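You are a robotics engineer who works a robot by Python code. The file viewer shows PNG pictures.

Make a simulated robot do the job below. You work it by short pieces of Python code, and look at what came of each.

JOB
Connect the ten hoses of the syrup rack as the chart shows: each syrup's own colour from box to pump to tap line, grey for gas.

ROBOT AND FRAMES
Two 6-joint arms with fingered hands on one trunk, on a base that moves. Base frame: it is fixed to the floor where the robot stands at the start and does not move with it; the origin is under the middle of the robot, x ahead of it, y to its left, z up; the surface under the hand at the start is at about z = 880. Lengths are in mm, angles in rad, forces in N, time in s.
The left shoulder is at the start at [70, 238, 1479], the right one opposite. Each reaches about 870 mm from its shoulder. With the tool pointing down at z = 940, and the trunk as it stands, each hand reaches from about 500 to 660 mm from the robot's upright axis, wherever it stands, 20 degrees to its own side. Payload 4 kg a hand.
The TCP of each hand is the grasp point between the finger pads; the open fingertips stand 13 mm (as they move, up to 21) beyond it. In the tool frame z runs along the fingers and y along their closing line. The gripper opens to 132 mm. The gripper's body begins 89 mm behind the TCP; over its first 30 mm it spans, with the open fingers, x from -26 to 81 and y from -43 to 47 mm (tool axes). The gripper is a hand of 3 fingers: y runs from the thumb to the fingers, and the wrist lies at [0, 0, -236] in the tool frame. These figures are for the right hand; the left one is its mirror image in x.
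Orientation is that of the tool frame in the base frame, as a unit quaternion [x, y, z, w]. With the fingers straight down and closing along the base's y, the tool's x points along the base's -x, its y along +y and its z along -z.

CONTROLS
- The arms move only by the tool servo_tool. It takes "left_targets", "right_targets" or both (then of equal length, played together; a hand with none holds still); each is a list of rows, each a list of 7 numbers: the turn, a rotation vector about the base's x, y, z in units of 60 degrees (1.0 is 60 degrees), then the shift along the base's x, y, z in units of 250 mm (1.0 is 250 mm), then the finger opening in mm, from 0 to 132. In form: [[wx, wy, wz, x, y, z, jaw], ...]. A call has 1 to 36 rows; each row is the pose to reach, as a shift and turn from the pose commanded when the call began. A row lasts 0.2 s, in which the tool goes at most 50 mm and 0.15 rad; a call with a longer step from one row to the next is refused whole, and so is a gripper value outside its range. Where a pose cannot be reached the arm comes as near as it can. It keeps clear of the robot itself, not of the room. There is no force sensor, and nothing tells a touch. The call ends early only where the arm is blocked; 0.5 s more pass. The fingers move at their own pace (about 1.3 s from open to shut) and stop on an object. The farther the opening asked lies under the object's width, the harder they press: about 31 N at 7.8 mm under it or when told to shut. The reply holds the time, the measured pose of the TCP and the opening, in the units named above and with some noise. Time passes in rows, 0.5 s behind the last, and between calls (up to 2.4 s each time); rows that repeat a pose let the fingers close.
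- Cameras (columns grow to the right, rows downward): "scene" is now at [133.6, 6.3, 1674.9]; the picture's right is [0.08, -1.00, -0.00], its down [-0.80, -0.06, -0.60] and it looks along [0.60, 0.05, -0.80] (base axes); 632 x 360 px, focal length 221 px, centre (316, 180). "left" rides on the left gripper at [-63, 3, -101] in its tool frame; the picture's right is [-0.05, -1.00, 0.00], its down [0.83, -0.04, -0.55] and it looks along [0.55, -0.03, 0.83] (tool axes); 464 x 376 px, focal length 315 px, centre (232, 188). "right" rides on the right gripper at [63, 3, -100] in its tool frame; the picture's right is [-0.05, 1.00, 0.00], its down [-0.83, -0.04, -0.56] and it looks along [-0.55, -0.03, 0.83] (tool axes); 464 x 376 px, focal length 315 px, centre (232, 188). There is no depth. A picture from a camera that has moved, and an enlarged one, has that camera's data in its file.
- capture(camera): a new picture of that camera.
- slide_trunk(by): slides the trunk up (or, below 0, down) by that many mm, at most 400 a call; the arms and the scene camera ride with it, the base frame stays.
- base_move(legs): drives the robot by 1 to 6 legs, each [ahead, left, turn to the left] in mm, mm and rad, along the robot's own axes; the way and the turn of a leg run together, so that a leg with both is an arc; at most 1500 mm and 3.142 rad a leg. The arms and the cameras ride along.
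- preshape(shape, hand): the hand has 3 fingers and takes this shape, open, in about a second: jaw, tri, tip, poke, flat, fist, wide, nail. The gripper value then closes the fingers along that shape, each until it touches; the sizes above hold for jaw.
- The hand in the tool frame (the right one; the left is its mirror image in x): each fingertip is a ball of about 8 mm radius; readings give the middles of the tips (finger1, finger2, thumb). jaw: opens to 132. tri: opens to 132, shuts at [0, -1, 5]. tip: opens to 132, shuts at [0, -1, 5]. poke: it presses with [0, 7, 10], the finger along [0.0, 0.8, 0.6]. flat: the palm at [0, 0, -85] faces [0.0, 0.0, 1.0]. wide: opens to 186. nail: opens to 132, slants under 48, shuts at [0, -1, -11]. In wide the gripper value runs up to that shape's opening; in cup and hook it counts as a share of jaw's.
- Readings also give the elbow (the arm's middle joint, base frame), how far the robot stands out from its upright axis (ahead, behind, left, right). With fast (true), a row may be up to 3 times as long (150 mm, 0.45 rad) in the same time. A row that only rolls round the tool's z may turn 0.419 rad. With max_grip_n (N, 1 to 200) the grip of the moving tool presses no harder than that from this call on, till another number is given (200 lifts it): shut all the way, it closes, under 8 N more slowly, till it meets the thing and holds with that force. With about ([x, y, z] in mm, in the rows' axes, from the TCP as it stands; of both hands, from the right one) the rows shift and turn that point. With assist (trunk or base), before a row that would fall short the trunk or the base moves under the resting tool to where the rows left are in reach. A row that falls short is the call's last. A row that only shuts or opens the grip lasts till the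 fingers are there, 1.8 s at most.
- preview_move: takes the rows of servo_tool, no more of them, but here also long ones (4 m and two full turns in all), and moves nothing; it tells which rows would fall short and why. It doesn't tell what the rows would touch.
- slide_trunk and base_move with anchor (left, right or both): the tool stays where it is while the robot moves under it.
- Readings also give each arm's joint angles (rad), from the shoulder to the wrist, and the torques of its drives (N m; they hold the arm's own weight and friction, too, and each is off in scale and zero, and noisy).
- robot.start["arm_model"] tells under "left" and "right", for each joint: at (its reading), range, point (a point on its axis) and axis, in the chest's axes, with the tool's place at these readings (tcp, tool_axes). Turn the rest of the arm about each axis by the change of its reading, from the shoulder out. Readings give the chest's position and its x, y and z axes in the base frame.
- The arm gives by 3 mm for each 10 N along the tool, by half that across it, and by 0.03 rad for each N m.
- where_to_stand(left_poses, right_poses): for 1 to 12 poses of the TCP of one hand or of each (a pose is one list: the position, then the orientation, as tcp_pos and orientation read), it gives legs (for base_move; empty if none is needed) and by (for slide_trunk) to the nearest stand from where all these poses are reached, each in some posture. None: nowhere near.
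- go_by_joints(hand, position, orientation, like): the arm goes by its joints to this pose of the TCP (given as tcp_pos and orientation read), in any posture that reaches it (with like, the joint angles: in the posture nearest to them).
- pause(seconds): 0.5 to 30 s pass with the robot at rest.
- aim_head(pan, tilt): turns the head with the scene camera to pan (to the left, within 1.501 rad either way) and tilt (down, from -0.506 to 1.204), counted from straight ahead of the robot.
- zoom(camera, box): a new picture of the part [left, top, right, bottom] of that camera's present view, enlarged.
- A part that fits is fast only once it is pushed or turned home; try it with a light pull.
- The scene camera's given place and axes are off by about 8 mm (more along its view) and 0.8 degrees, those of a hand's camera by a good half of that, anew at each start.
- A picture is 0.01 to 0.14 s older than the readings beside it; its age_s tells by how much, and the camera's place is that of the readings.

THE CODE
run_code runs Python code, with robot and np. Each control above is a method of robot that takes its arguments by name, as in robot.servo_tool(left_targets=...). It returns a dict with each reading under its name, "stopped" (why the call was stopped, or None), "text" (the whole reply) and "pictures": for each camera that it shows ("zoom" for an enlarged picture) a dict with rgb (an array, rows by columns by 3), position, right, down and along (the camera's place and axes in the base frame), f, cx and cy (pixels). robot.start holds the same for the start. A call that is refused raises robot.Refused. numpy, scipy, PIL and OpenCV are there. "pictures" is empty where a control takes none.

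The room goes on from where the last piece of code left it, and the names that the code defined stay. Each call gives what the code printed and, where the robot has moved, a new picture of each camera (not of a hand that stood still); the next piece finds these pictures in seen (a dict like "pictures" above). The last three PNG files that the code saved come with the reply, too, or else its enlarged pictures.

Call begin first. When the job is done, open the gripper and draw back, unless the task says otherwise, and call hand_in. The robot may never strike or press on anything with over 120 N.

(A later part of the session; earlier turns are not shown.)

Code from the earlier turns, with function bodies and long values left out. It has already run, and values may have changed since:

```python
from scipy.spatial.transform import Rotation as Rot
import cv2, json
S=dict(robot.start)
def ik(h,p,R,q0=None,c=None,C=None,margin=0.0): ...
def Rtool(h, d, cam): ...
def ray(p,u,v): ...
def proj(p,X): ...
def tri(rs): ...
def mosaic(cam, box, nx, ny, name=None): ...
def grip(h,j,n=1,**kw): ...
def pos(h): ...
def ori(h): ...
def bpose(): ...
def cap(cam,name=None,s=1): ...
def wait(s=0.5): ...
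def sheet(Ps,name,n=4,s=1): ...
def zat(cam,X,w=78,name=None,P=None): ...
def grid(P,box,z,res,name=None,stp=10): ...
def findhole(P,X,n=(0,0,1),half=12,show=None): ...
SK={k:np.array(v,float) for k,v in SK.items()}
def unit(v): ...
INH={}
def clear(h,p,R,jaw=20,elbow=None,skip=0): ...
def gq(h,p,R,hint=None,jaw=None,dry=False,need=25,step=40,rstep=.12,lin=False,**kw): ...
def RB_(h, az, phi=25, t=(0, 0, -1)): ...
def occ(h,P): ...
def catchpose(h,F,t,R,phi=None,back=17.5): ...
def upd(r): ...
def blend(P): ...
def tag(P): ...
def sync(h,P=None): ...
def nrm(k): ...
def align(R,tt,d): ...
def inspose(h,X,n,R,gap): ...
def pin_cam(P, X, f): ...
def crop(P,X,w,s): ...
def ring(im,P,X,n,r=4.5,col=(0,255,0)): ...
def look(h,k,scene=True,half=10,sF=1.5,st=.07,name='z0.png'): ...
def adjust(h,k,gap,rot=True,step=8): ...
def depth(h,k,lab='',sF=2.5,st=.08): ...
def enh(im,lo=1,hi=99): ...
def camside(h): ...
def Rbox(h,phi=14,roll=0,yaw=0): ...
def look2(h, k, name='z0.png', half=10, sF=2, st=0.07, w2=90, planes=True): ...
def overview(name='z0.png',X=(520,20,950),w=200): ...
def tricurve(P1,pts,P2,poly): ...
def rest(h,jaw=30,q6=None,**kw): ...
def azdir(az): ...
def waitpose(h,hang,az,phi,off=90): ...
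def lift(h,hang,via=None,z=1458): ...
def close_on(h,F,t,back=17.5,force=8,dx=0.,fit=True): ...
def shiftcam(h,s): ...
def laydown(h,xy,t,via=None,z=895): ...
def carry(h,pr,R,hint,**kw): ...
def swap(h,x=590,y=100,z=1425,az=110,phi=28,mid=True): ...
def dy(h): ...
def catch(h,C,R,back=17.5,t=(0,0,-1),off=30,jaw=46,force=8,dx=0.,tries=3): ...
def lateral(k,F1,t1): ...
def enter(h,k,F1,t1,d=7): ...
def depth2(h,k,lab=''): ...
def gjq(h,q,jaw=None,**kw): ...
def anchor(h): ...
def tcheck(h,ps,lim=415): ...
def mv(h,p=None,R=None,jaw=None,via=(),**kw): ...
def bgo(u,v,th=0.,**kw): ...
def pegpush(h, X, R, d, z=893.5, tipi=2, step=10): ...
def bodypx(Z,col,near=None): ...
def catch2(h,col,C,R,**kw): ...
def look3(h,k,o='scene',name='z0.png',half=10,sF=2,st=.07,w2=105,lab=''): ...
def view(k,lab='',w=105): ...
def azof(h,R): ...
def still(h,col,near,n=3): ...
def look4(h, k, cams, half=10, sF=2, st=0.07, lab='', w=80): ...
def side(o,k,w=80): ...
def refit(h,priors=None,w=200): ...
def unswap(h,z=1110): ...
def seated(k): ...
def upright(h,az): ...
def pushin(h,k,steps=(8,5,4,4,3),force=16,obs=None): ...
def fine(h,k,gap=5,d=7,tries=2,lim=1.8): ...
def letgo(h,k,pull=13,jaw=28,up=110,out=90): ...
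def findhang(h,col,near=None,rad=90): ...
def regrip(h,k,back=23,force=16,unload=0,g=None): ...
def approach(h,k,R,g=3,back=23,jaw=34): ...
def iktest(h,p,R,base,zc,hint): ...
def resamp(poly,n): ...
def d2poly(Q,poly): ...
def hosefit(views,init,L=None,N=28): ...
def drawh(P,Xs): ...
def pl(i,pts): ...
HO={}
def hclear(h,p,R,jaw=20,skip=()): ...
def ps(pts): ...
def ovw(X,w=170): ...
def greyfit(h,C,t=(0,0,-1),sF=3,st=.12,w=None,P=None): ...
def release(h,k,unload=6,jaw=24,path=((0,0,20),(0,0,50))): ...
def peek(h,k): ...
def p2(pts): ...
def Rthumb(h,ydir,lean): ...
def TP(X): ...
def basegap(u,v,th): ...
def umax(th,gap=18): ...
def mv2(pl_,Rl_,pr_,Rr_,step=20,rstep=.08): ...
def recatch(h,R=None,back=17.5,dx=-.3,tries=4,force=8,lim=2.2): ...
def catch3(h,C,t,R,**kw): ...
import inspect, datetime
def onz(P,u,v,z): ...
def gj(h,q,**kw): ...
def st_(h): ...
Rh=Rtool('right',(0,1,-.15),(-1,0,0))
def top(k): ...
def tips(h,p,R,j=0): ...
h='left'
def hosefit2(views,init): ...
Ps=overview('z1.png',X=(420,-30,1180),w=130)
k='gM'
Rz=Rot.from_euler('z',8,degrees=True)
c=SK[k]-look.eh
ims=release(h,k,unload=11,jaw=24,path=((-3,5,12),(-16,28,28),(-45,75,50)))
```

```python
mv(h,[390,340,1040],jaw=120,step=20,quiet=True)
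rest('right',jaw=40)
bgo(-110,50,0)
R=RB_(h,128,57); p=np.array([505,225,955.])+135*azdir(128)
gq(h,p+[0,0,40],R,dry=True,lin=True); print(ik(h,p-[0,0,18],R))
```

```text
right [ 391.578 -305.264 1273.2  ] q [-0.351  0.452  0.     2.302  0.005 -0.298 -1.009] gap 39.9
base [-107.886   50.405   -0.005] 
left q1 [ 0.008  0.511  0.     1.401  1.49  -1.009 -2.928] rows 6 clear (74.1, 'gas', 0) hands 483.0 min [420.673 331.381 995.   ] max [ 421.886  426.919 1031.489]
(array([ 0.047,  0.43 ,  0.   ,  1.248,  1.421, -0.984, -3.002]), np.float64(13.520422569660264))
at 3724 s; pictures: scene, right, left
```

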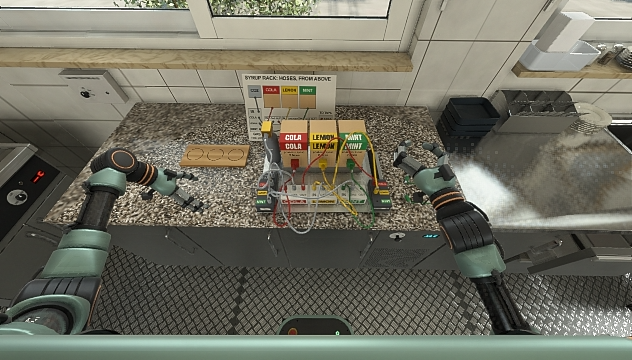

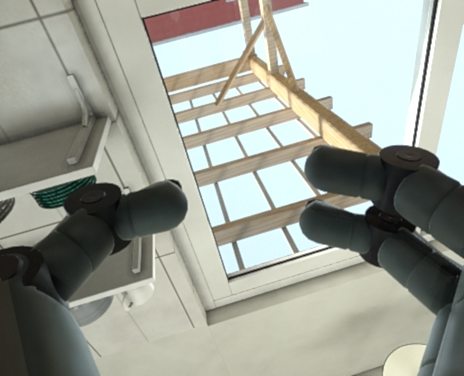

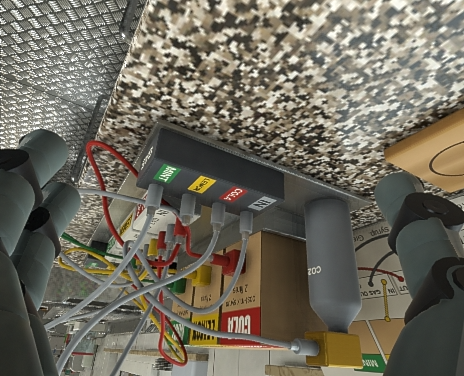

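```python
def graze(h,ks,name='z0.png',wmm=34):
    P=cap(h); ims=[]
    for k_ in ks:
        X=SK[k_]+nrm(k_)*5; d=(X-P['position'])@P['along']; w=max(315*wmm/d,40)
        Z=zat(h,X,w,P=P); im=enh(Z['rgb'])[::-1,::-1].copy(); cv2.putText(im,k_+' %.1f px/mm'%(Z['f']/d),(8,20),0,.6,(255,0,255),2); ims.append(im)
    print('camera',P['position']); sheet(ims,name,min(4,len(ims)))
R=RB_(h,138,57); p=np.array([500,225,938.])+130*azdir(138)
print(clear(h,p,R,120),ik(h,p,R))
gq(h,p+[0,0,40],R,lin=True); mv(h,p,R,step=15,quiet=True)
graze(h,['gM','gL','gC','gIN'])
```

```text
(38.7, 'counter', 0) (array([-0.105,  0.392,  0.   ,  1.399,  1.417, -0.785, -2.93 ]), np.float64(4.295279044008202e-13))
left [400.989 308.324 979.7  ] q [-0.154  0.456  0.     1.569  1.356 -0.794 -2.745] gap 120.4
camera [311.816 393.145 934.914]
at 3727 s; pictures: scene, right, left, z0.png
```

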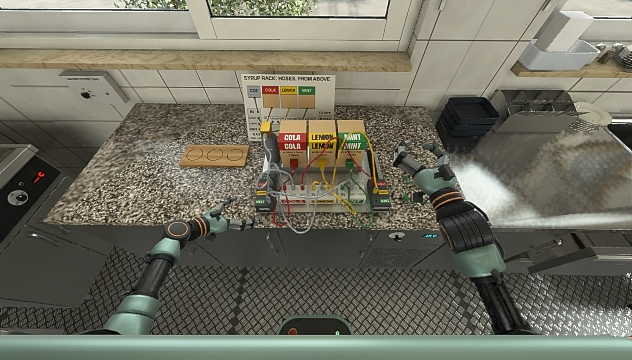

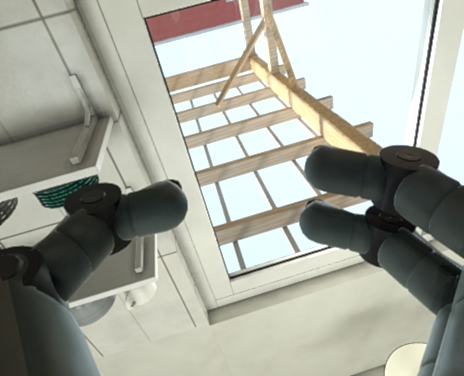

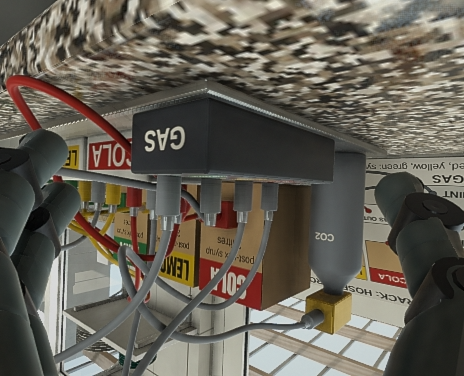

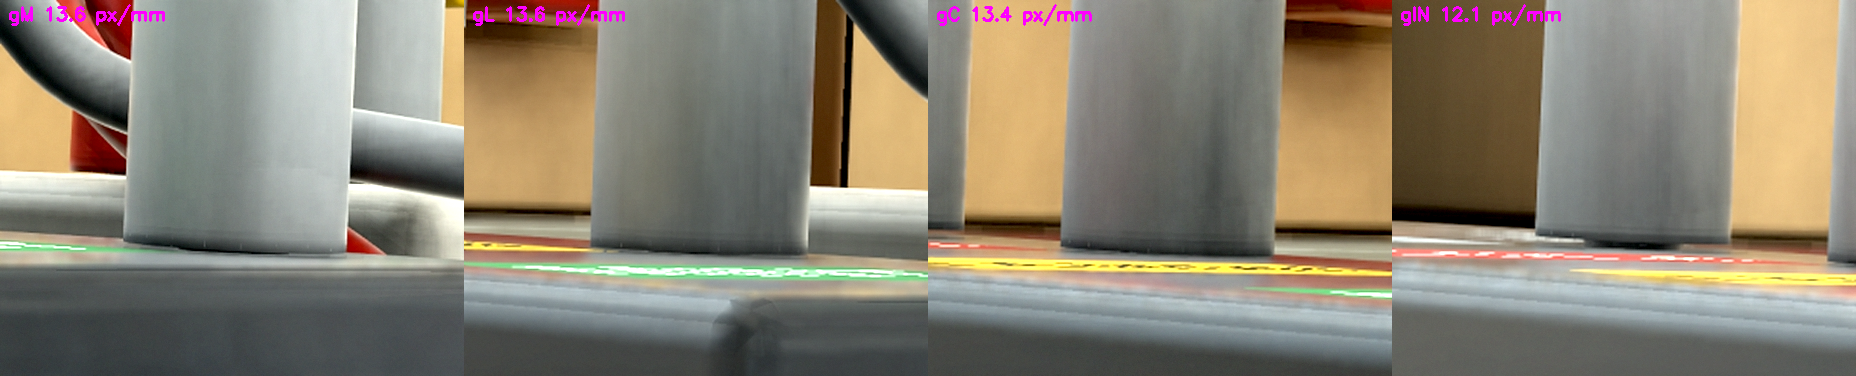

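```python
mv(h,p-[0,0,4.5],R,step=5,quiet=True)
graze(h,['gM','gL','gC','gIN'])
mv(h,p+[-20,0,2],R,step=10,quiet=True)
graze(h,['Cin','Cgas','Cout','Lin'],'z1.png',wmm=44)
```

```text
camera [312.266 391.49  930.093]
camera [292.132 393.642 936.531]
at 3729 s; pictures: scene, left, z0.png, z1.png
```

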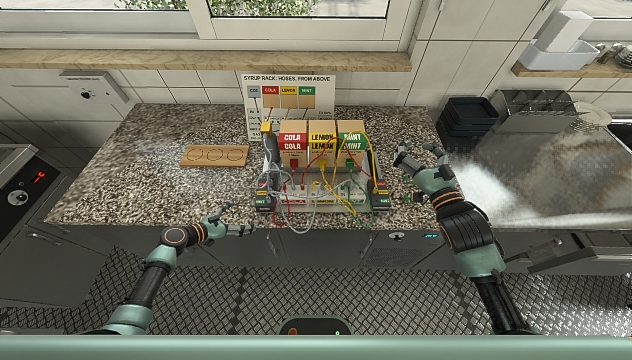

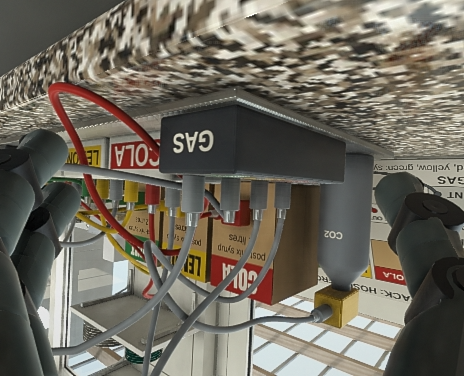

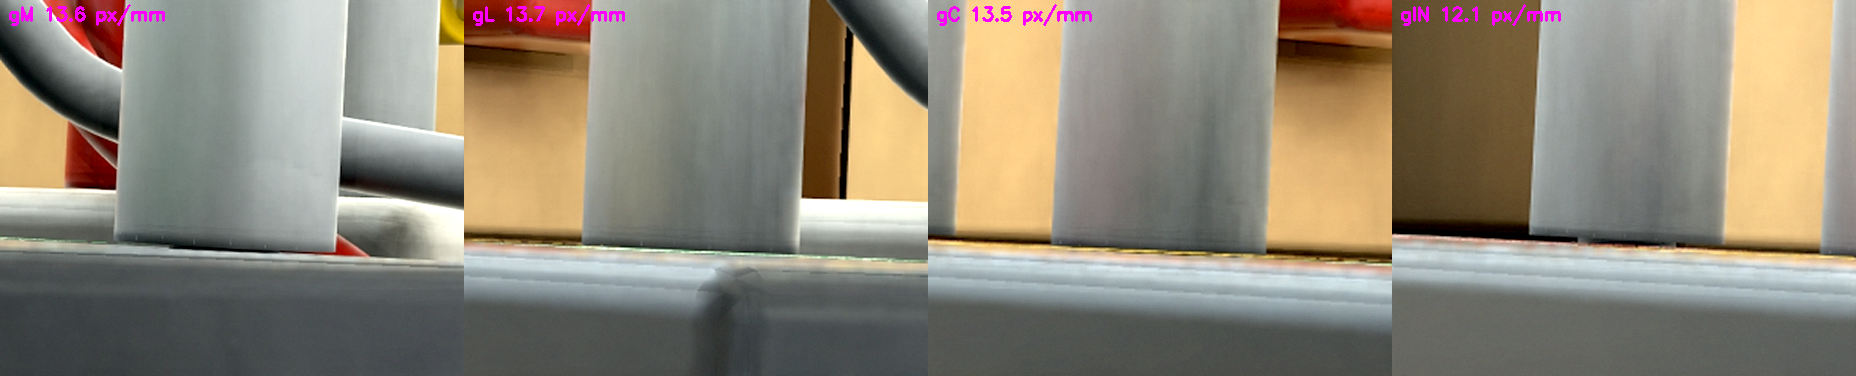

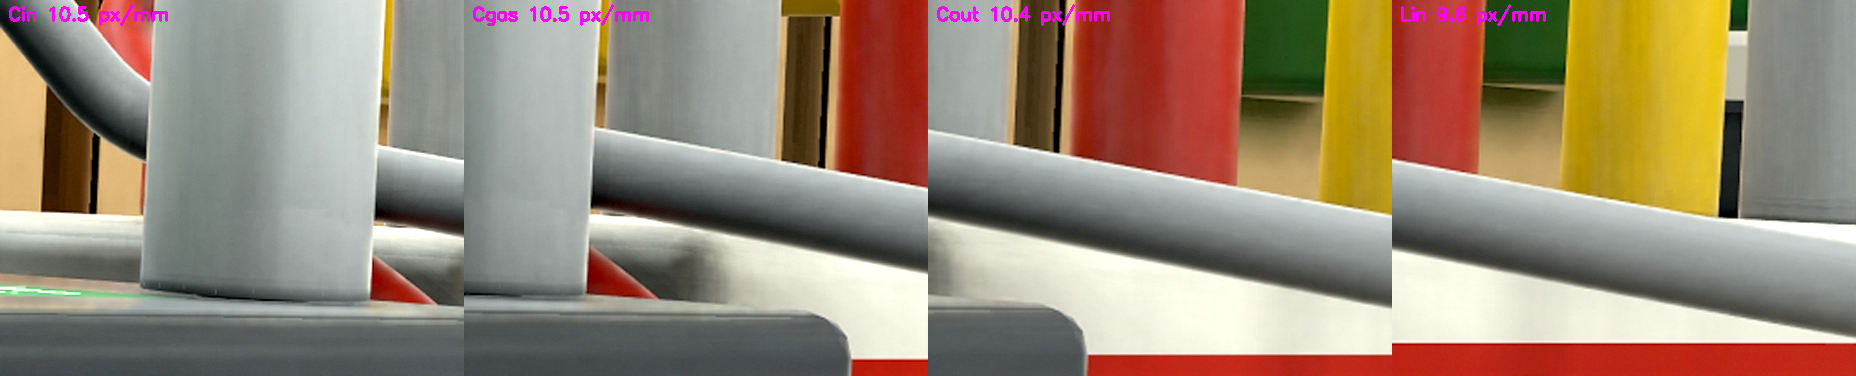

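```python
mv(h,[340,330,1050],R,step=25,quiet=True)
gq(h,[300,340,1200],RB_(h,160,60),jaw=40,lin=True)
rest('left',jaw=40)
bgo(-70,-260,0)
h='right'
Ps=overview(None,X=(500,-440,880),w=130)
im=grid(Ps,[400,620,-600,-290],883,.3,'z0.png',stp=20)
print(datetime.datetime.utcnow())
```

```text
Traceback (most recent call last):
  File "code477", line 2, in <module>
    gq(h,[300,340,1200],RB_(h,160,60),jaw=40,lin=True)
    ~~^^^^^^^^^^^^^^^^^^^^^^^^^^^^^^^^^^^^^^^^^^^^^^^^
  File "code31", line 35, in gq
    if e>1: raise Short('no ik %s %.1f'%(q1,e))
            ^^^^^^^^^^^^^^^^^^^^^^^^^^^^^^^^^^^
Short: no ik [-0.872  1.57   0.     2.513  2.612  0.787 -3.   ] 37.1
at 3730 s; pictures: scene, left
```

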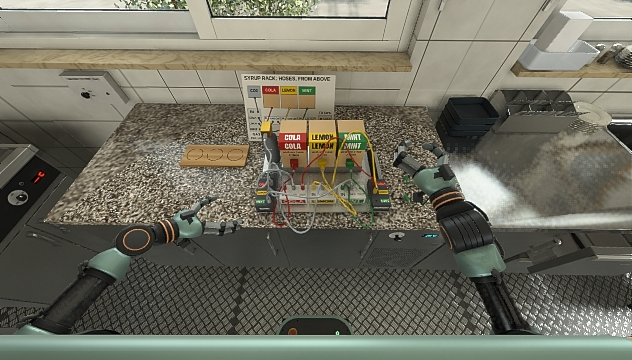

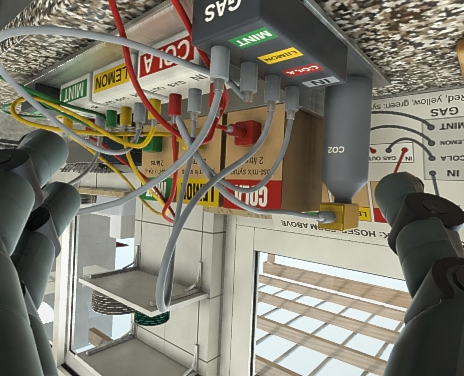

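```python
grip('left',40,1,max_grip_n=10)
bgo(-180,70,0)
rest('left',jaw=40)
bgo(-70,-260,0)
h='right'
Ps=overview(None,X=(500,-440,880),w=130)
im=grid(Ps,[400,620,-600,-290],883,.3,'z0.png',stp=20)
```

```text
base [-183.595   70.615    0.003] 
left [ 343.809  321.698 1273.   ] q [-0.358  0.426  0.     2.311  0.012 -0.305 -1.634] gap 37.9
base [ -75.931 -252.051    0.003] 
at 3740 s; pictures: scene, right, left, z0.png
```

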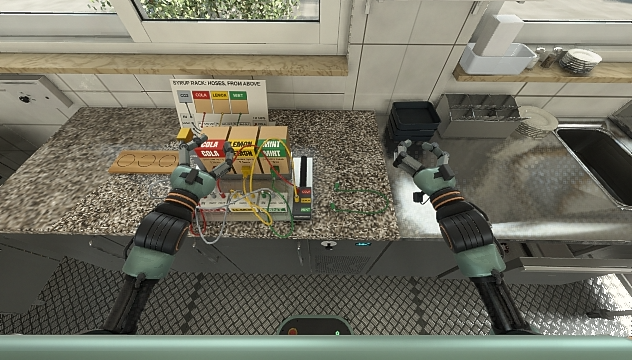

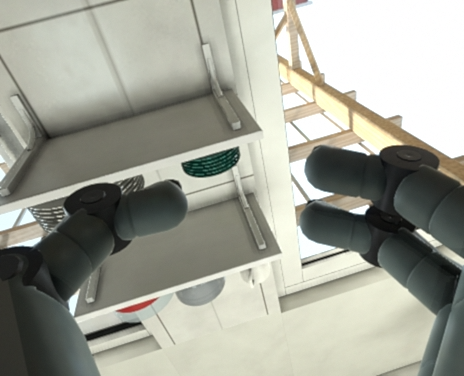

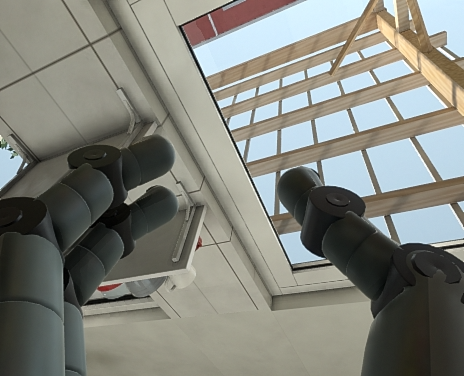

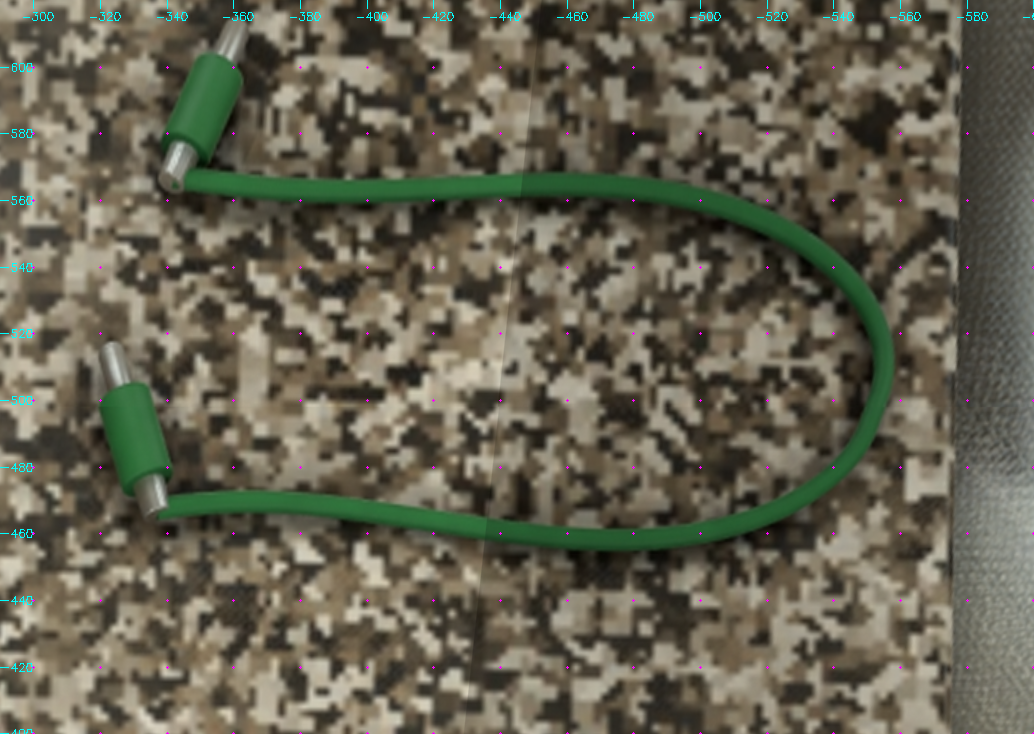

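```python
bgo(15,-260,0)
X1=np.array([564,-477,883.]); d1=unit([-0.04,-1,0]); Rv=Rtool(h,(0,0,-1),-d1)
gq(h,[X1[0],X1[1],960],Rv,hint=[.4,0,0,1.2,0,-1.6,0],jaw=22)
mv(h,[X1[0],X1[1],902],Rv,step=15,quiet=True); Pa=cap(h); print(S['right_shape'])
im=Pa['rgb'].copy()
for s in (-20,0,20):
    u_,v_=proj(Pa,X1+s*d1); cv2.circle(im,(int(u_),int(v_)),2,(255,0,255),-1)
sheet([im],'z0.png',1)
```

```text
base [  18.468 -264.121   -0.004] 
right [ 560.162 -476.378  962.6  ] q [ 0.408 -0.061  0.     1.279 -0.061 -1.691  0.056] gap 23.1
nail
at 3748 s; pictures: scene, right, left, z0.png
```

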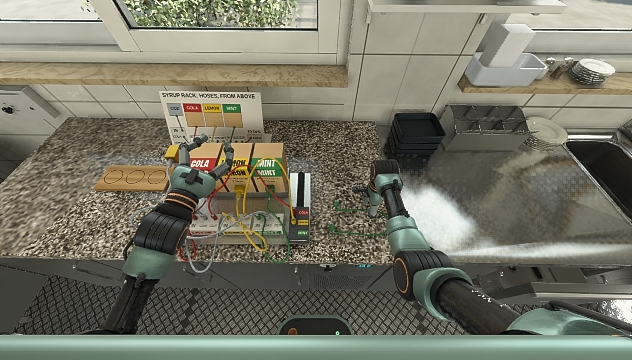

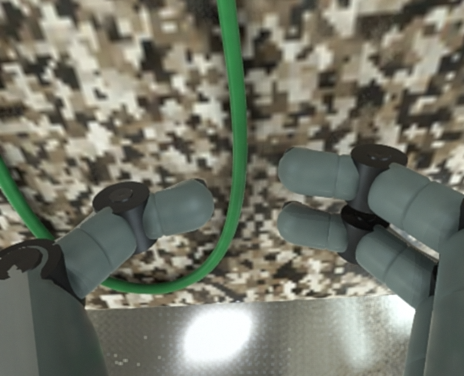

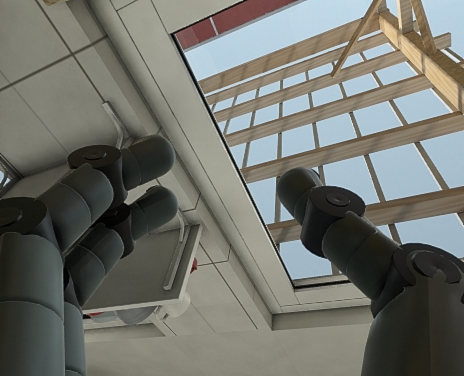

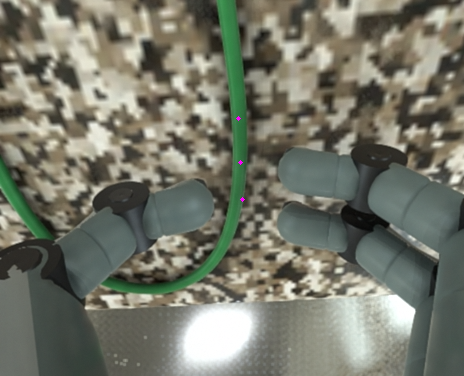

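```python
X1=X1+[-.7,0,0]; Rv=Rtool(h,(0,0,-1),unit([.09,1,0]))
mv(h,[X1[0],X1[1],877],Rv,step=6,quiet=True); a=cap(h)['rgb']
grip(h,0,2,max_grip_n=6); print(S[h+'_finger_gap'],S[h+'_fingertips'])
mv(h,pos(h)+[0,0,24],Rv,step=8,quiet=True); b=cap(h)['rgb']; print(S[h+'_finger_gap'],S[h+'_fingertips'])
mv(h,pos(h)+[10,0,150],Rv,step=15,quiet=True); c=cap(h)['rgb']
sheet([a,b,c],'z0.png',3)
gq(h,[590,-420,1380],Rh,hint=[.8,.2,0,1.4,1.6,-1.7,-1],lin=True,dry=True)
```

```text
1.9 [[11.9, 7.9, -10.2], [-12.3, 8.3, -9.6], [-0.5, -10.6, -10.9]]
0.0 [[11.8, 4.9, -10.2], [-11.8, 4.7, -9.7], [-0.5, -10.6, -10.9]]
right q1 [ 0.73   0.384  0.     1.384  1.822 -1.719 -1.028] rows 21 clear (143.0, 'shelf', 19) hands 333.8 min [ 576.647 -475.478 1067.355] max [ 590. -420. 1380.]
at 3756 s; pictures: scene, right, z0.png
```

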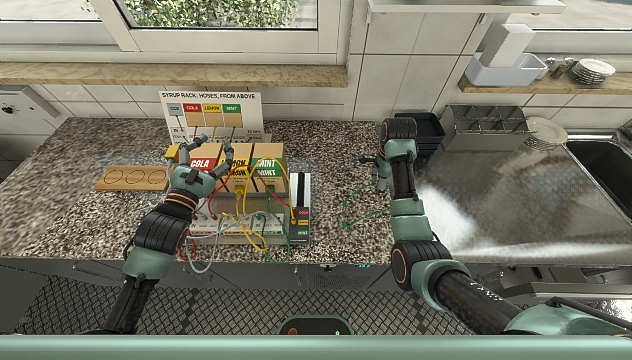

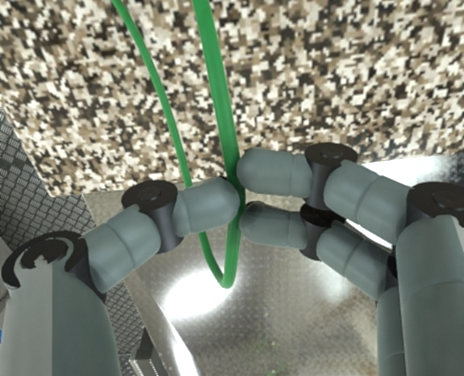

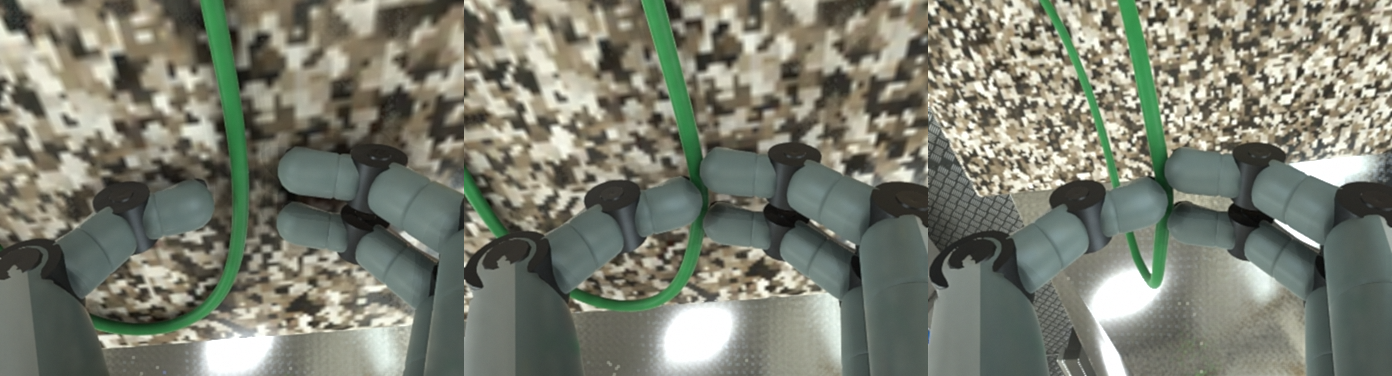

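```python
gq(h,[600,-420,1390],Rh,hint=[.8,.2,0,1.4,1.6,-1.7,-1],lin=True,step=22,rstep=.09)
bgo(-125,-300,0); print(pos('right'),S[h+'_finger_gap'],S[h+'_fingertips'])
Ps=overview('z1.png',X=(470,-120,940),w=90)
gq('left',[450,-85,1080],RB_('left',137,20),hint=[.45,0,0,1.5,.5,-1.7,-2.3],jaw=100)
Pl=mosaic('left',[0,0,464,376],2,2,'z0.png')
```

```text
right [ 599.56  -418.158 1388.7  ] q [ 0.773  0.368  0.     1.346  1.81  -1.735 -1.023] gap 0.0
base [-126.723 -302.595    0.007] 
[ 455.896 -452.934 1389.2  ] 0.0 [[12.6, 5.1, -10.0], [-12.0, 6.0, -10.3], [-0.5, -10.6, -10.9]]
left [ 451.353  -83.267 1080.2  ] q [ 0.389  0.098  0.     1.641  0.342 -1.761 -2.236] gap 97.5
at 3775 s; pictures: scene, right, left, z1.png, z0.png
```

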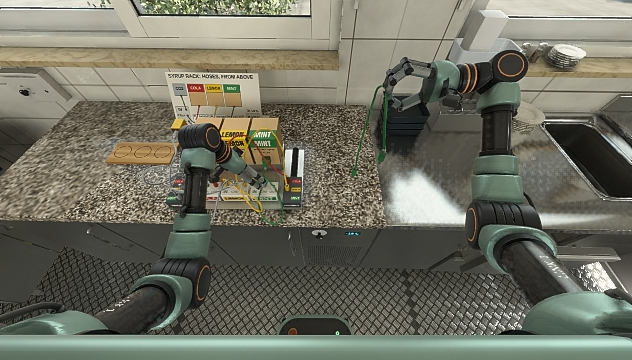

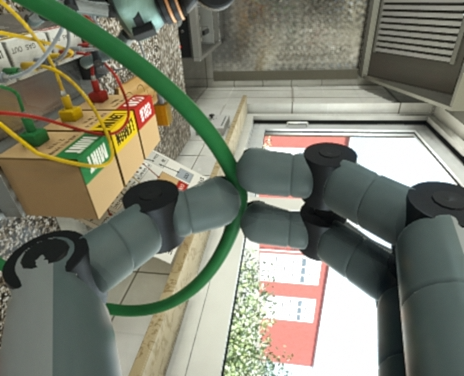

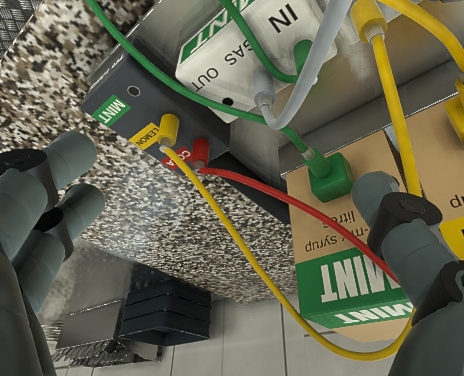

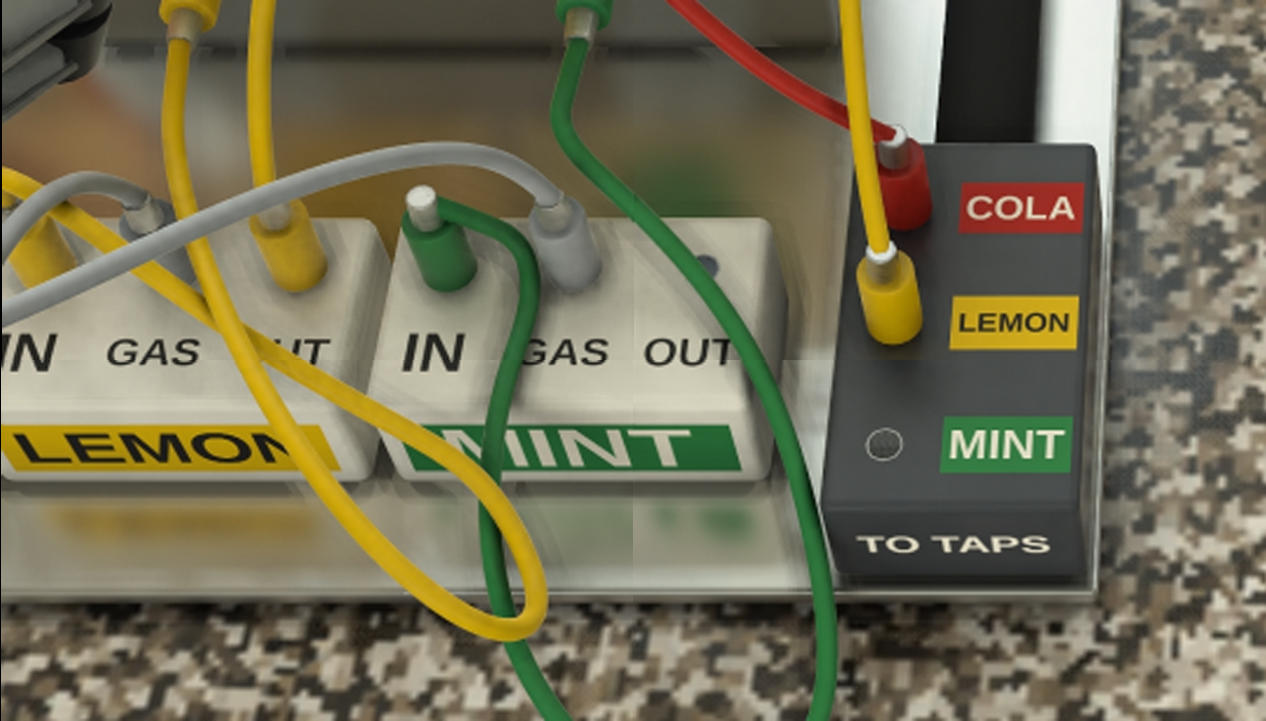

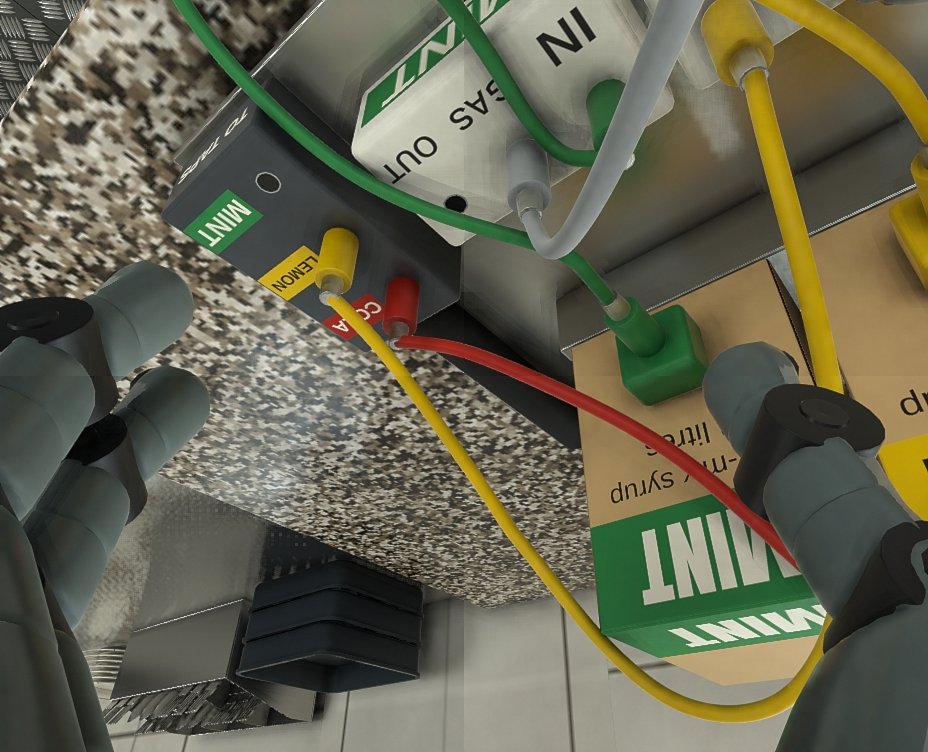

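```python
def pinview(P,ks):
    es=[]
    for k_ in ks:
        f=findhole(P,SK[k_],(0,0,1),10)
        if f is not None: print(k_,f['X']-SK[k_],round(f['r'],2),f['inl'])
pinview(Pl,['tM','Mout']); pinview(Ps,['tM','Mout'])
ns=[(578,42),(562,100),(575,145),(635,205),(700,275),(750,355),(790,440),(815,540),(828,640),(822,720)]
g=tricurve(Pl,[(600,288),(570,258),(520,238),(480,228),(440,215),(400,199),(360,178),(310,145),(250,90),(190,15)],Ps,ns)
print('rel to Mout',np.round(g-SK['Mout'],1))
gm=tricurve(Pl,[(545,245),(570,235),(605,175),(640,90),(675,15)],Ps,[(555,200),(520,170),(460,152),(380,162),(280,195),(150,250),(0,312)])
HO['gM']=resamp(np.vstack([top('Mgas'),gm,[440,20,1012],[425,90,1020],[420,160,1020],[430,210,1005],top('gM')]),28)
HO['nB']=resamp(np.vstack([top('bM'),g]),28); HO.pop('nM',None)
for k_ in ('tM','Mout'):
  for az,ph in ((120,27),(137,27),(150,27),(165,27)):
    R=RB_('left',az,ph); print(k_,az,hclear('left',SK[k_]+[0,0,19],R,8),clear('left',SK[k_]+[0,0,19+3],R,8,skip=0))
```

```text
tM [-1.851 -3.151  0.   ] 4.33 72
Mout [-1.926 -2.073  0.   ] 4.13 54
tM [ 0.074 -2.539  0.   ] 4.27 71
Mout [-0.075 -2.074  0.   ] 4.79 34
(600, 288) [550.24  -96.451 968.332] 0.05
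(570, 258) [531.388 -98.435 965.57 ] 0.02
(520, 238) [ 517.212 -111.849  957.082] 0.03
(480, 228) [ 506.408 -123.425  952.664] 0.02
(440, 215) [ 495.493 -135.369  946.197] 0.12
(400, 199) [ 482.006 -145.478  941.128] 0.13
(360, 178) [ 467.733 -154.79   934.758] 0.08
(310, 145) [ 448.245 -164.722  925.692] 0.04
(250, 90) [ 421.647 -172.302  913.017] 0.01
(190, 15) [ 392.245 -174.984  897.553] 0.14
rel to Mout [[  45.7   35.    34.6]
 [  26.9   33.1   31.9]
 [  12.7   19.7   23.4]
 [   1.9    8.1   19. ]
 [  -9.    -3.9   12.5]
 [ -22.5  -14.     7.4]
 [ -36.8  -23.3    1.1]
 [ -56.3  -33.2   -8. ]
 [ -82.9  -40.8  -20.7]
 [-112.3  -43.5  -36.1]]
(545, 245) [499.75  -90.428 991.572] 0.02
(570, 235) [ 471.121  -66.272 1030.225] 0.03
(605, 175) [ 454.586  -48.49  1039.832] 0.03
(640, 90) [ 437.293  -33.269 1048.988] 0.04
(675, 15) [ 427.882  -23.552 1053.086] 0.01
tM 120 {'yT': (17, 9, [490, -188, 966]), 'nB': (14, 0, [438, -168, 921])} (3.6, 'tap', 0)
tM 137 {'yT': (24, 9, [490, -188, 966]), 'nB': (13, 8, [457, -160, 930])} (3.6, 'tap', 0)
tM 150 {'nB': (11, 8, [455, -161, 929])} (3.6, 'tap', 0)
tM 165 {'nB': (10, 8, [454, -162, 928])} (3.6, 'tap', 0)
Mout 120 {'yT': (24, 3, [490, -188, 966]), 'gM': (-13, 18, [446, -41, 1044]), 'nB': (-4, 9, [520, -109, 959])} (3.8, 'pumps', 0)
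Mout 137 {'yT': (18, 3, [493, -187, 968]), 'gM': (-1, 13, [472, -67, 1028]), 'nB': (-7, 0, [492, -138, 945])} (1.5, 'f_Mgas', 9)
Mout 150 {'yT': (15, 3, [496, -187, 971]), 'gM': (-5, 11, [486, -79, 1010]), 'nB': (-9, 0, [491, -139, 944])} (-1.6, 'f_Mgas', 9)
Mout 165 {'rT': (24, 3, [534, -180, 968]), 'yT': (10, 5, [501, -187, 976]), 'gM': (-6, 11, [482, -76, 1015]), 'nB': (-8, 0, [491, -139, 944])} (-2.0, 'f_Mgas', 9)
at 3775 s; pictures: none, as the robot has not moved
```

```python
hl='left'; R=RB_(hl,105,10)
for p in ([470,-172,975],[470,-172,950.5],[468,-120,950.5]): print(tips(hl,np.array(p,float),R).round(1).tolist(),clear(hl,p,R,0),hclear(hl,p,R,0))
bgo(-125,-340,0)
mv(hl,[455,-160,1060],R,jaw=0,step=20,quiet=True)
mv(hl,[468,-175,980],R,step=15,quiet=True); a=cap(hl)['rgb']
mv(hl,[469,-175,950.5],R,step=8,quiet=True); b=cap(hl)['rgb']
mv(hl,[468,-122,950.5],R,step=5,quiet=True); c=cap(hl)['rgb']
wait(1)
mv(hl,[468,-165,950.5],R,step=3,quiet=True); d=cap(hl)['rgb']
mv(hl,[462,-170,1020],R,step=12,quiet=True); e=cap(hl)['rgb']
mv(hl,[450,-100,1090],RB_(hl,137,20),jaw=100,step=25,quiet=True)
sheet([a,b,c,d,e,cap(hl)['rgb']],'z0.png',3); Ps=overview('z1.png',X=(470,-120,940),w=90)
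```

```text
[[465.6, -186.3, 972.2], [459.4, -163.5, 968.0], [478.9, -170.3, 971.1]] (8.3, 'f_tL', 8) {'yT': (10, 8, [490, -188, 966]), 'nB': (24, 0, [469, -154, 935])}
[[465.6, -186.3, 947.7], [459.4, -163.5, 943.5], [478.9, -170.3, 946.6]] (3.2, 'p_tL', 8) {'rT': (17, 10, [544, -160, 978]), 'yT': (10, 9, [490, -188, 966]), 'gM': (12, 17, [468, -63, 1032]), 'nB': (2, 0, [462, -158, 932])}
[[463.6, -134.3, 947.7], [457.4, -111.5, 943.5], [476.9, -118.3, 946.6]] (1.5, 'pumps', 0) {'gM': (-23, 17, [446, -41, 1044]), 'nB': (10, 1, [478, -148, 939])}
base [-121.918 -336.444    0.001]
at 3805 s; pictures: scene, right, left, z0.png, z1.png
```

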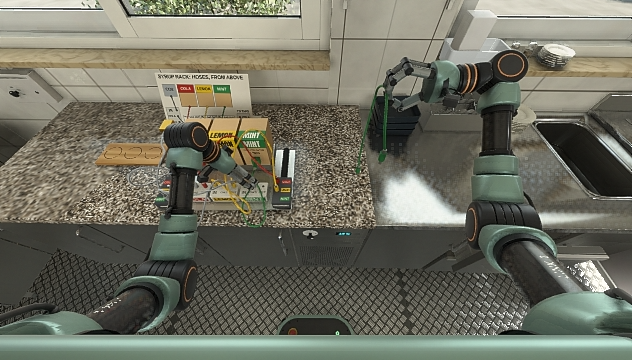

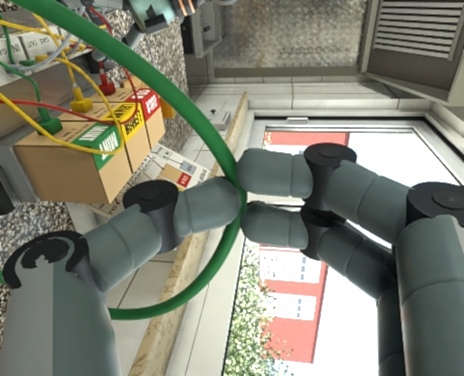

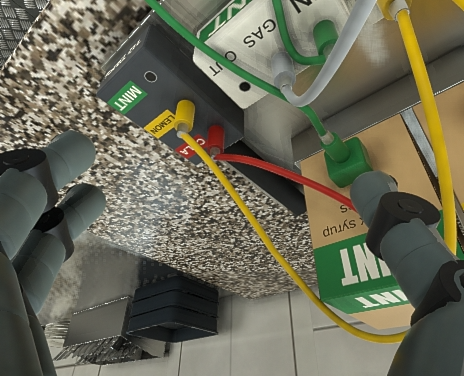

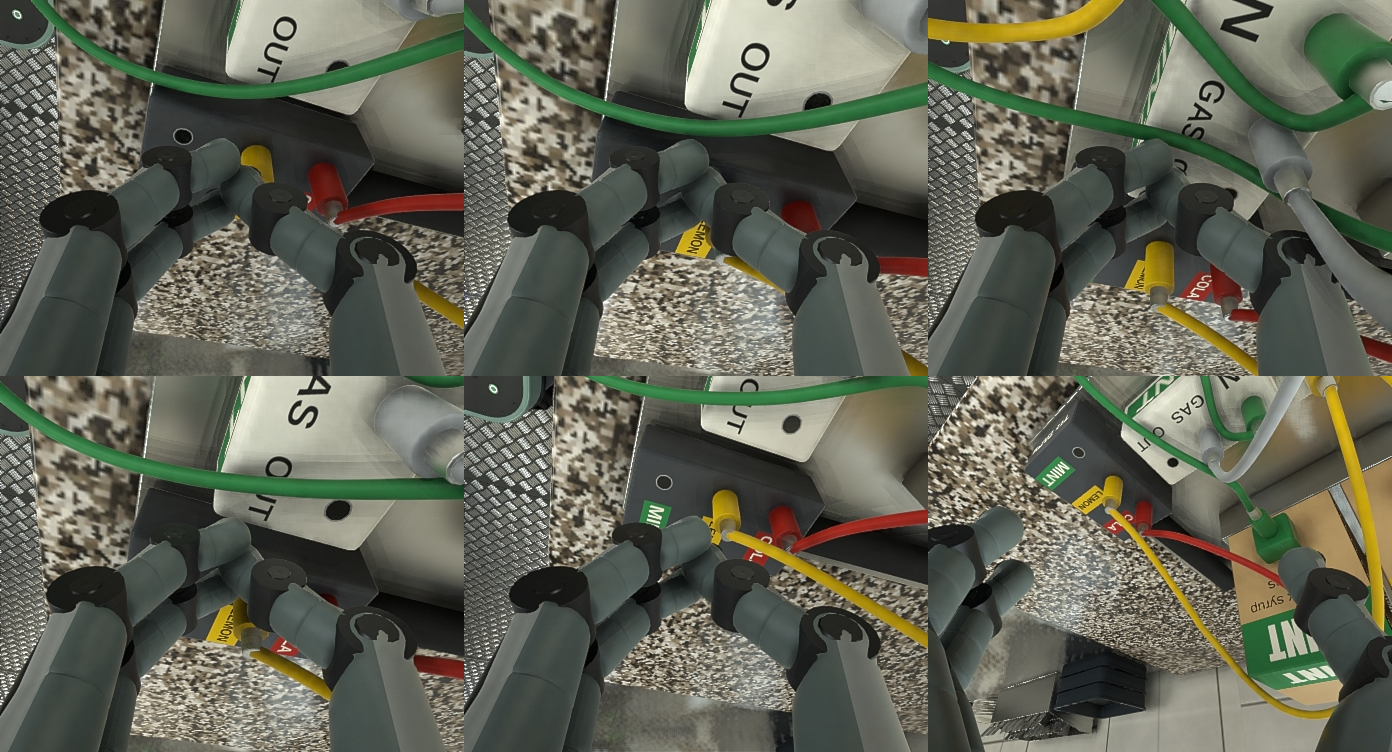

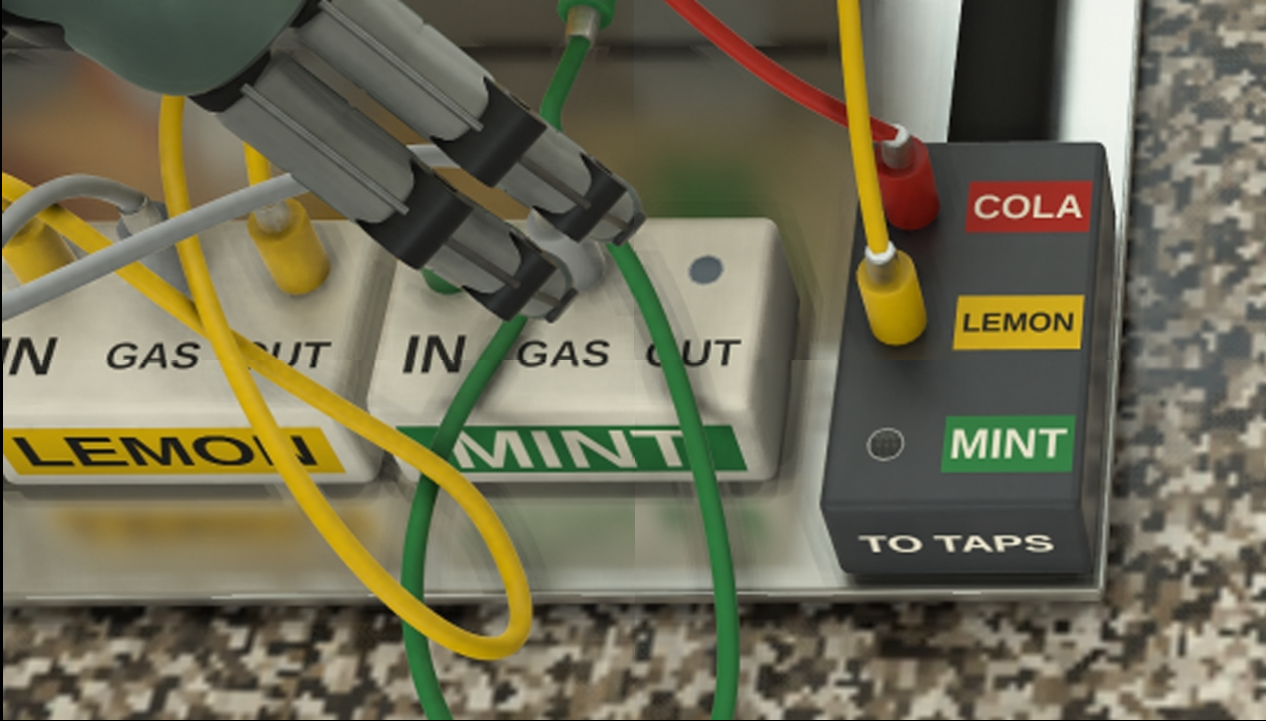

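```python
h='left'; Rl=RB_(h,125,32)
mv(h,[420,-130,1135],Rl,jaw=40,step=25,quiet=True)
bgo(-140,-235,0)
mv('right',[465,-160,1425],Rh,step=15,quiet=True); wait(3)
print(pos('left'),pos('right'),S['right_finger_gap'])
Pl=cap('left'); Ps=overview(None,X=(480,-140,1150),w=110)
sheet([Pl['rgb'],cv2.resize(Ps['rgb'],(660,376))],'z0.png',2)
```

```text
base [-140.789 -237.298   -0.004] 
[ 404.41   -30.337 1133.8  ] [ 464.041 -164.757 1424.4  ] 0.0
at 3819 s; pictures: scene, right, left, z0.png
```

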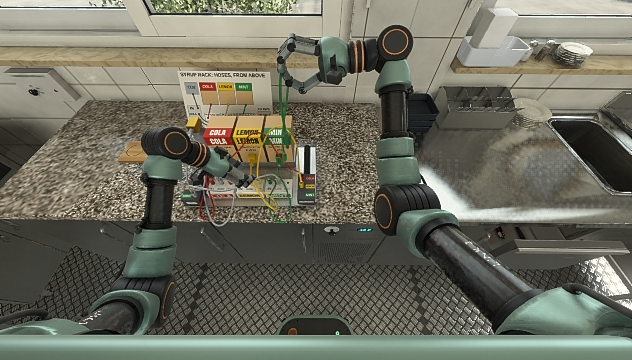

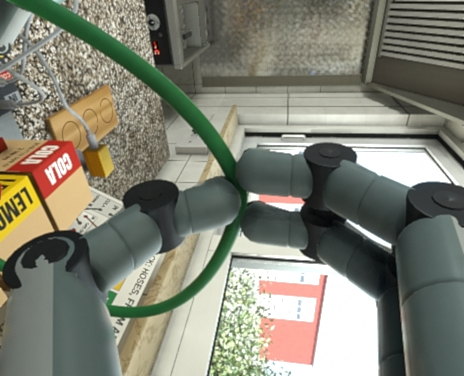

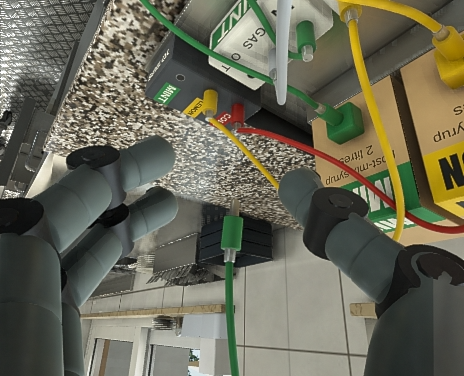

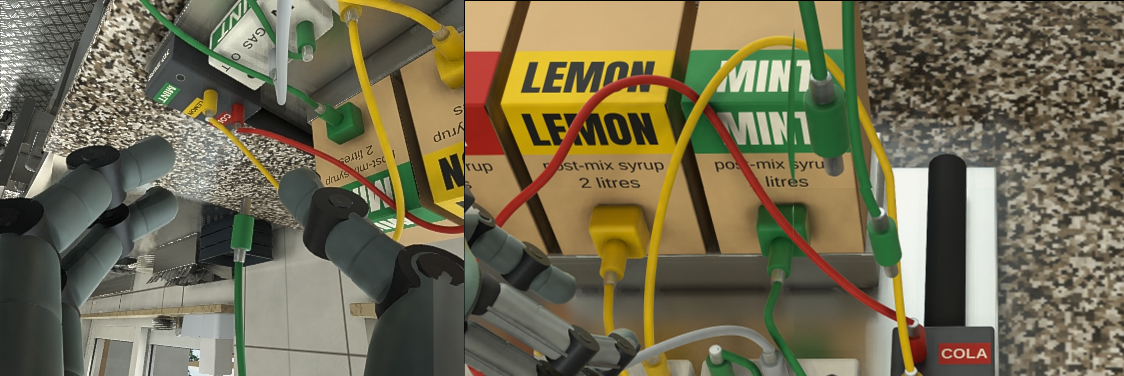

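```python
def greenpx(P,box=(180,170,300,290)):
    im=P['rgb'].astype(int); m=(im[...,1]-im[...,0]>40)&(im[...,1]-im[...,2]>20)
    l,t,r,b=box; mm=np.zeros_like(m); mm[t:b,l:r]=m[t:b,l:r]; mm=cv2.erode(mm.astype(np.uint8),np.ones((11,11),np.uint8))
    ys,xs=np.nonzero(mm); return (round(xs.mean(),1),round(ys.mean(),1),len(xs)) if len(xs) else None
for rep in range(2):
    wait(10); print(S['clock'],[greenpx(cap('left')) for i in range(8)])
print(S['right_finger_gap'],S['right_fingertips'])
Pl=cap('left'); Ps=overview(None,X=(480,-140,1150),w=110)
sheet([Pl['rgb'],cv2.resize(Ps['rgb'],(660,376))],'z0.png',2)
```

```text
3832.6 [(np.float64(214.4), np.float64(233.7), 130), (np.float64(214.3), np.float64(233.7), 132), (np.float64(214.3), np.float64(233.7), 130), (np.float64(214.4), np.float64(233.6), 129), (np.float64(214.3), np.float64(233.7), 126), (np.float64(214.3), np.float64(233.6), 129), (np.float64(214.4), np.float64(233.7), 137), (np.float64(214.2), np.float64(233.8), 120)]
3843.0 [(np.float64(212.3), np.float64(234.1), 115), (np.float64(212.3), np.float64(234.0), 116), (np.float64(212.5), np.float64(234.6), 127), (np.float64(212.6), np.float64(234.6), 139), (np.float64(212.5), np.float64(234.5), 137), (np.float64(212.5), np.float64(234.5), 129), (np.float64(212.5), np.float64(234.5), 130), (np.float64(212.4), np.float64(234.5), 127)]
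0.0 [[12.6, 5.1, -10.0], [-12.0, 6.0, -10.3], [-0.5, -10.6, -10.9]]
at 3843 s; pictures: scene, z0.png
```

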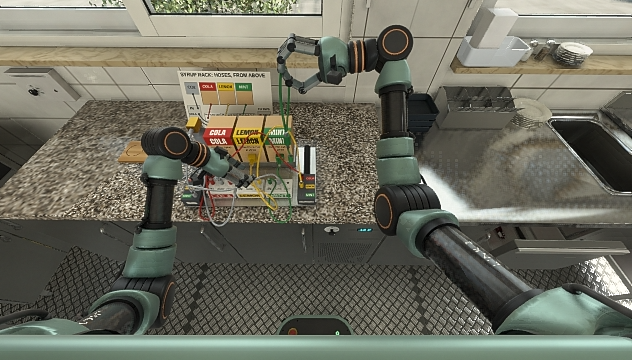

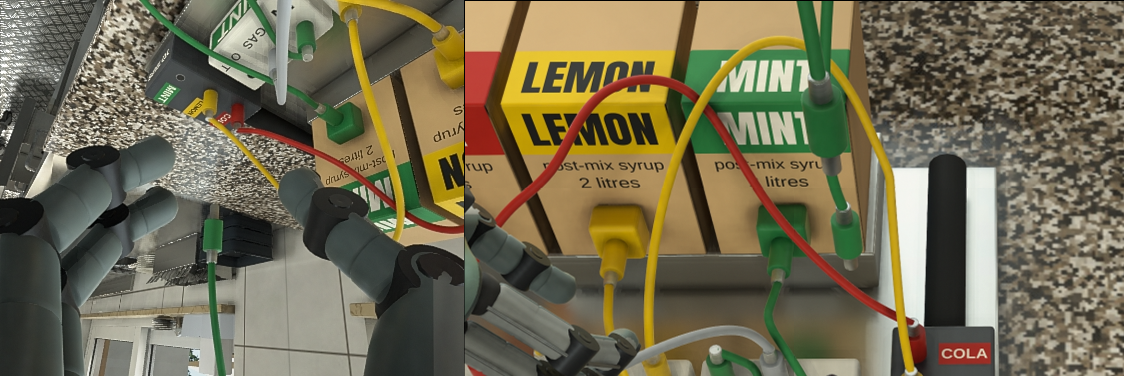

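```python
sc=Ps['rgb'].shape[1]/660
C,e=tri([ray(Pl,212.5,235),ray(Ps,(847-464)*sc,237*sc)]); print(C,e)
C,t,im=greyfit('left',C,sF=2)
print(iktest(h,C+[0,0,7],Rl,bpose(),S['chest position'][2],S['left_joint angles']))
mv(h,C+[0,0,8]+45*azdir(125),Rl,jaw=40,step=15,quiet=True); wait(1)
C,t,im=greyfit(h,C,sF=3)
catch3(h,C,t,Rl,lim=1.8)
print(INH[h],pos(h),S['left_joint angles'])
```

```text
[ 485.201 -162.937 1104.894] [0.63, 0.63]
C [ 485.16  -161.054 1106.697] t [-0.022  0.031 -0.999] score 51.0
(array([ 0.51, -0.15,  0.  ,  1.48,  0.3 , -1.64, -2.4 ]), np.float64(0.0), array([ 114.,  -49., 1211.]))
C [ 484.562 -160.962 1106.887] t [-0.013  0.012 -1.   ] score 47.2
 move [0.006 0.673 0.469] spread [ 0.026 -0.156 -0.054] t [-0.552  0.004  0.834]
 try 0 dx -0.3 dy 1.6 6.1
left in hand [-5.375  1.653 19.485] [-0.301 -0.02   0.954] world [ 487.873 -165.246 1095.435] [ 0.161 -0.19  -0.968] score 26.4
(array([-5.375,  1.653, 19.485]), array([-0.301, -0.02 ,  0.954])) [ 485.906 -159.632 1114.823] [0.504, -0.145, 0.0, 1.504, 0.3, -1.646, -2.398]
at 3854 s; pictures: scene, left, z0.png
```

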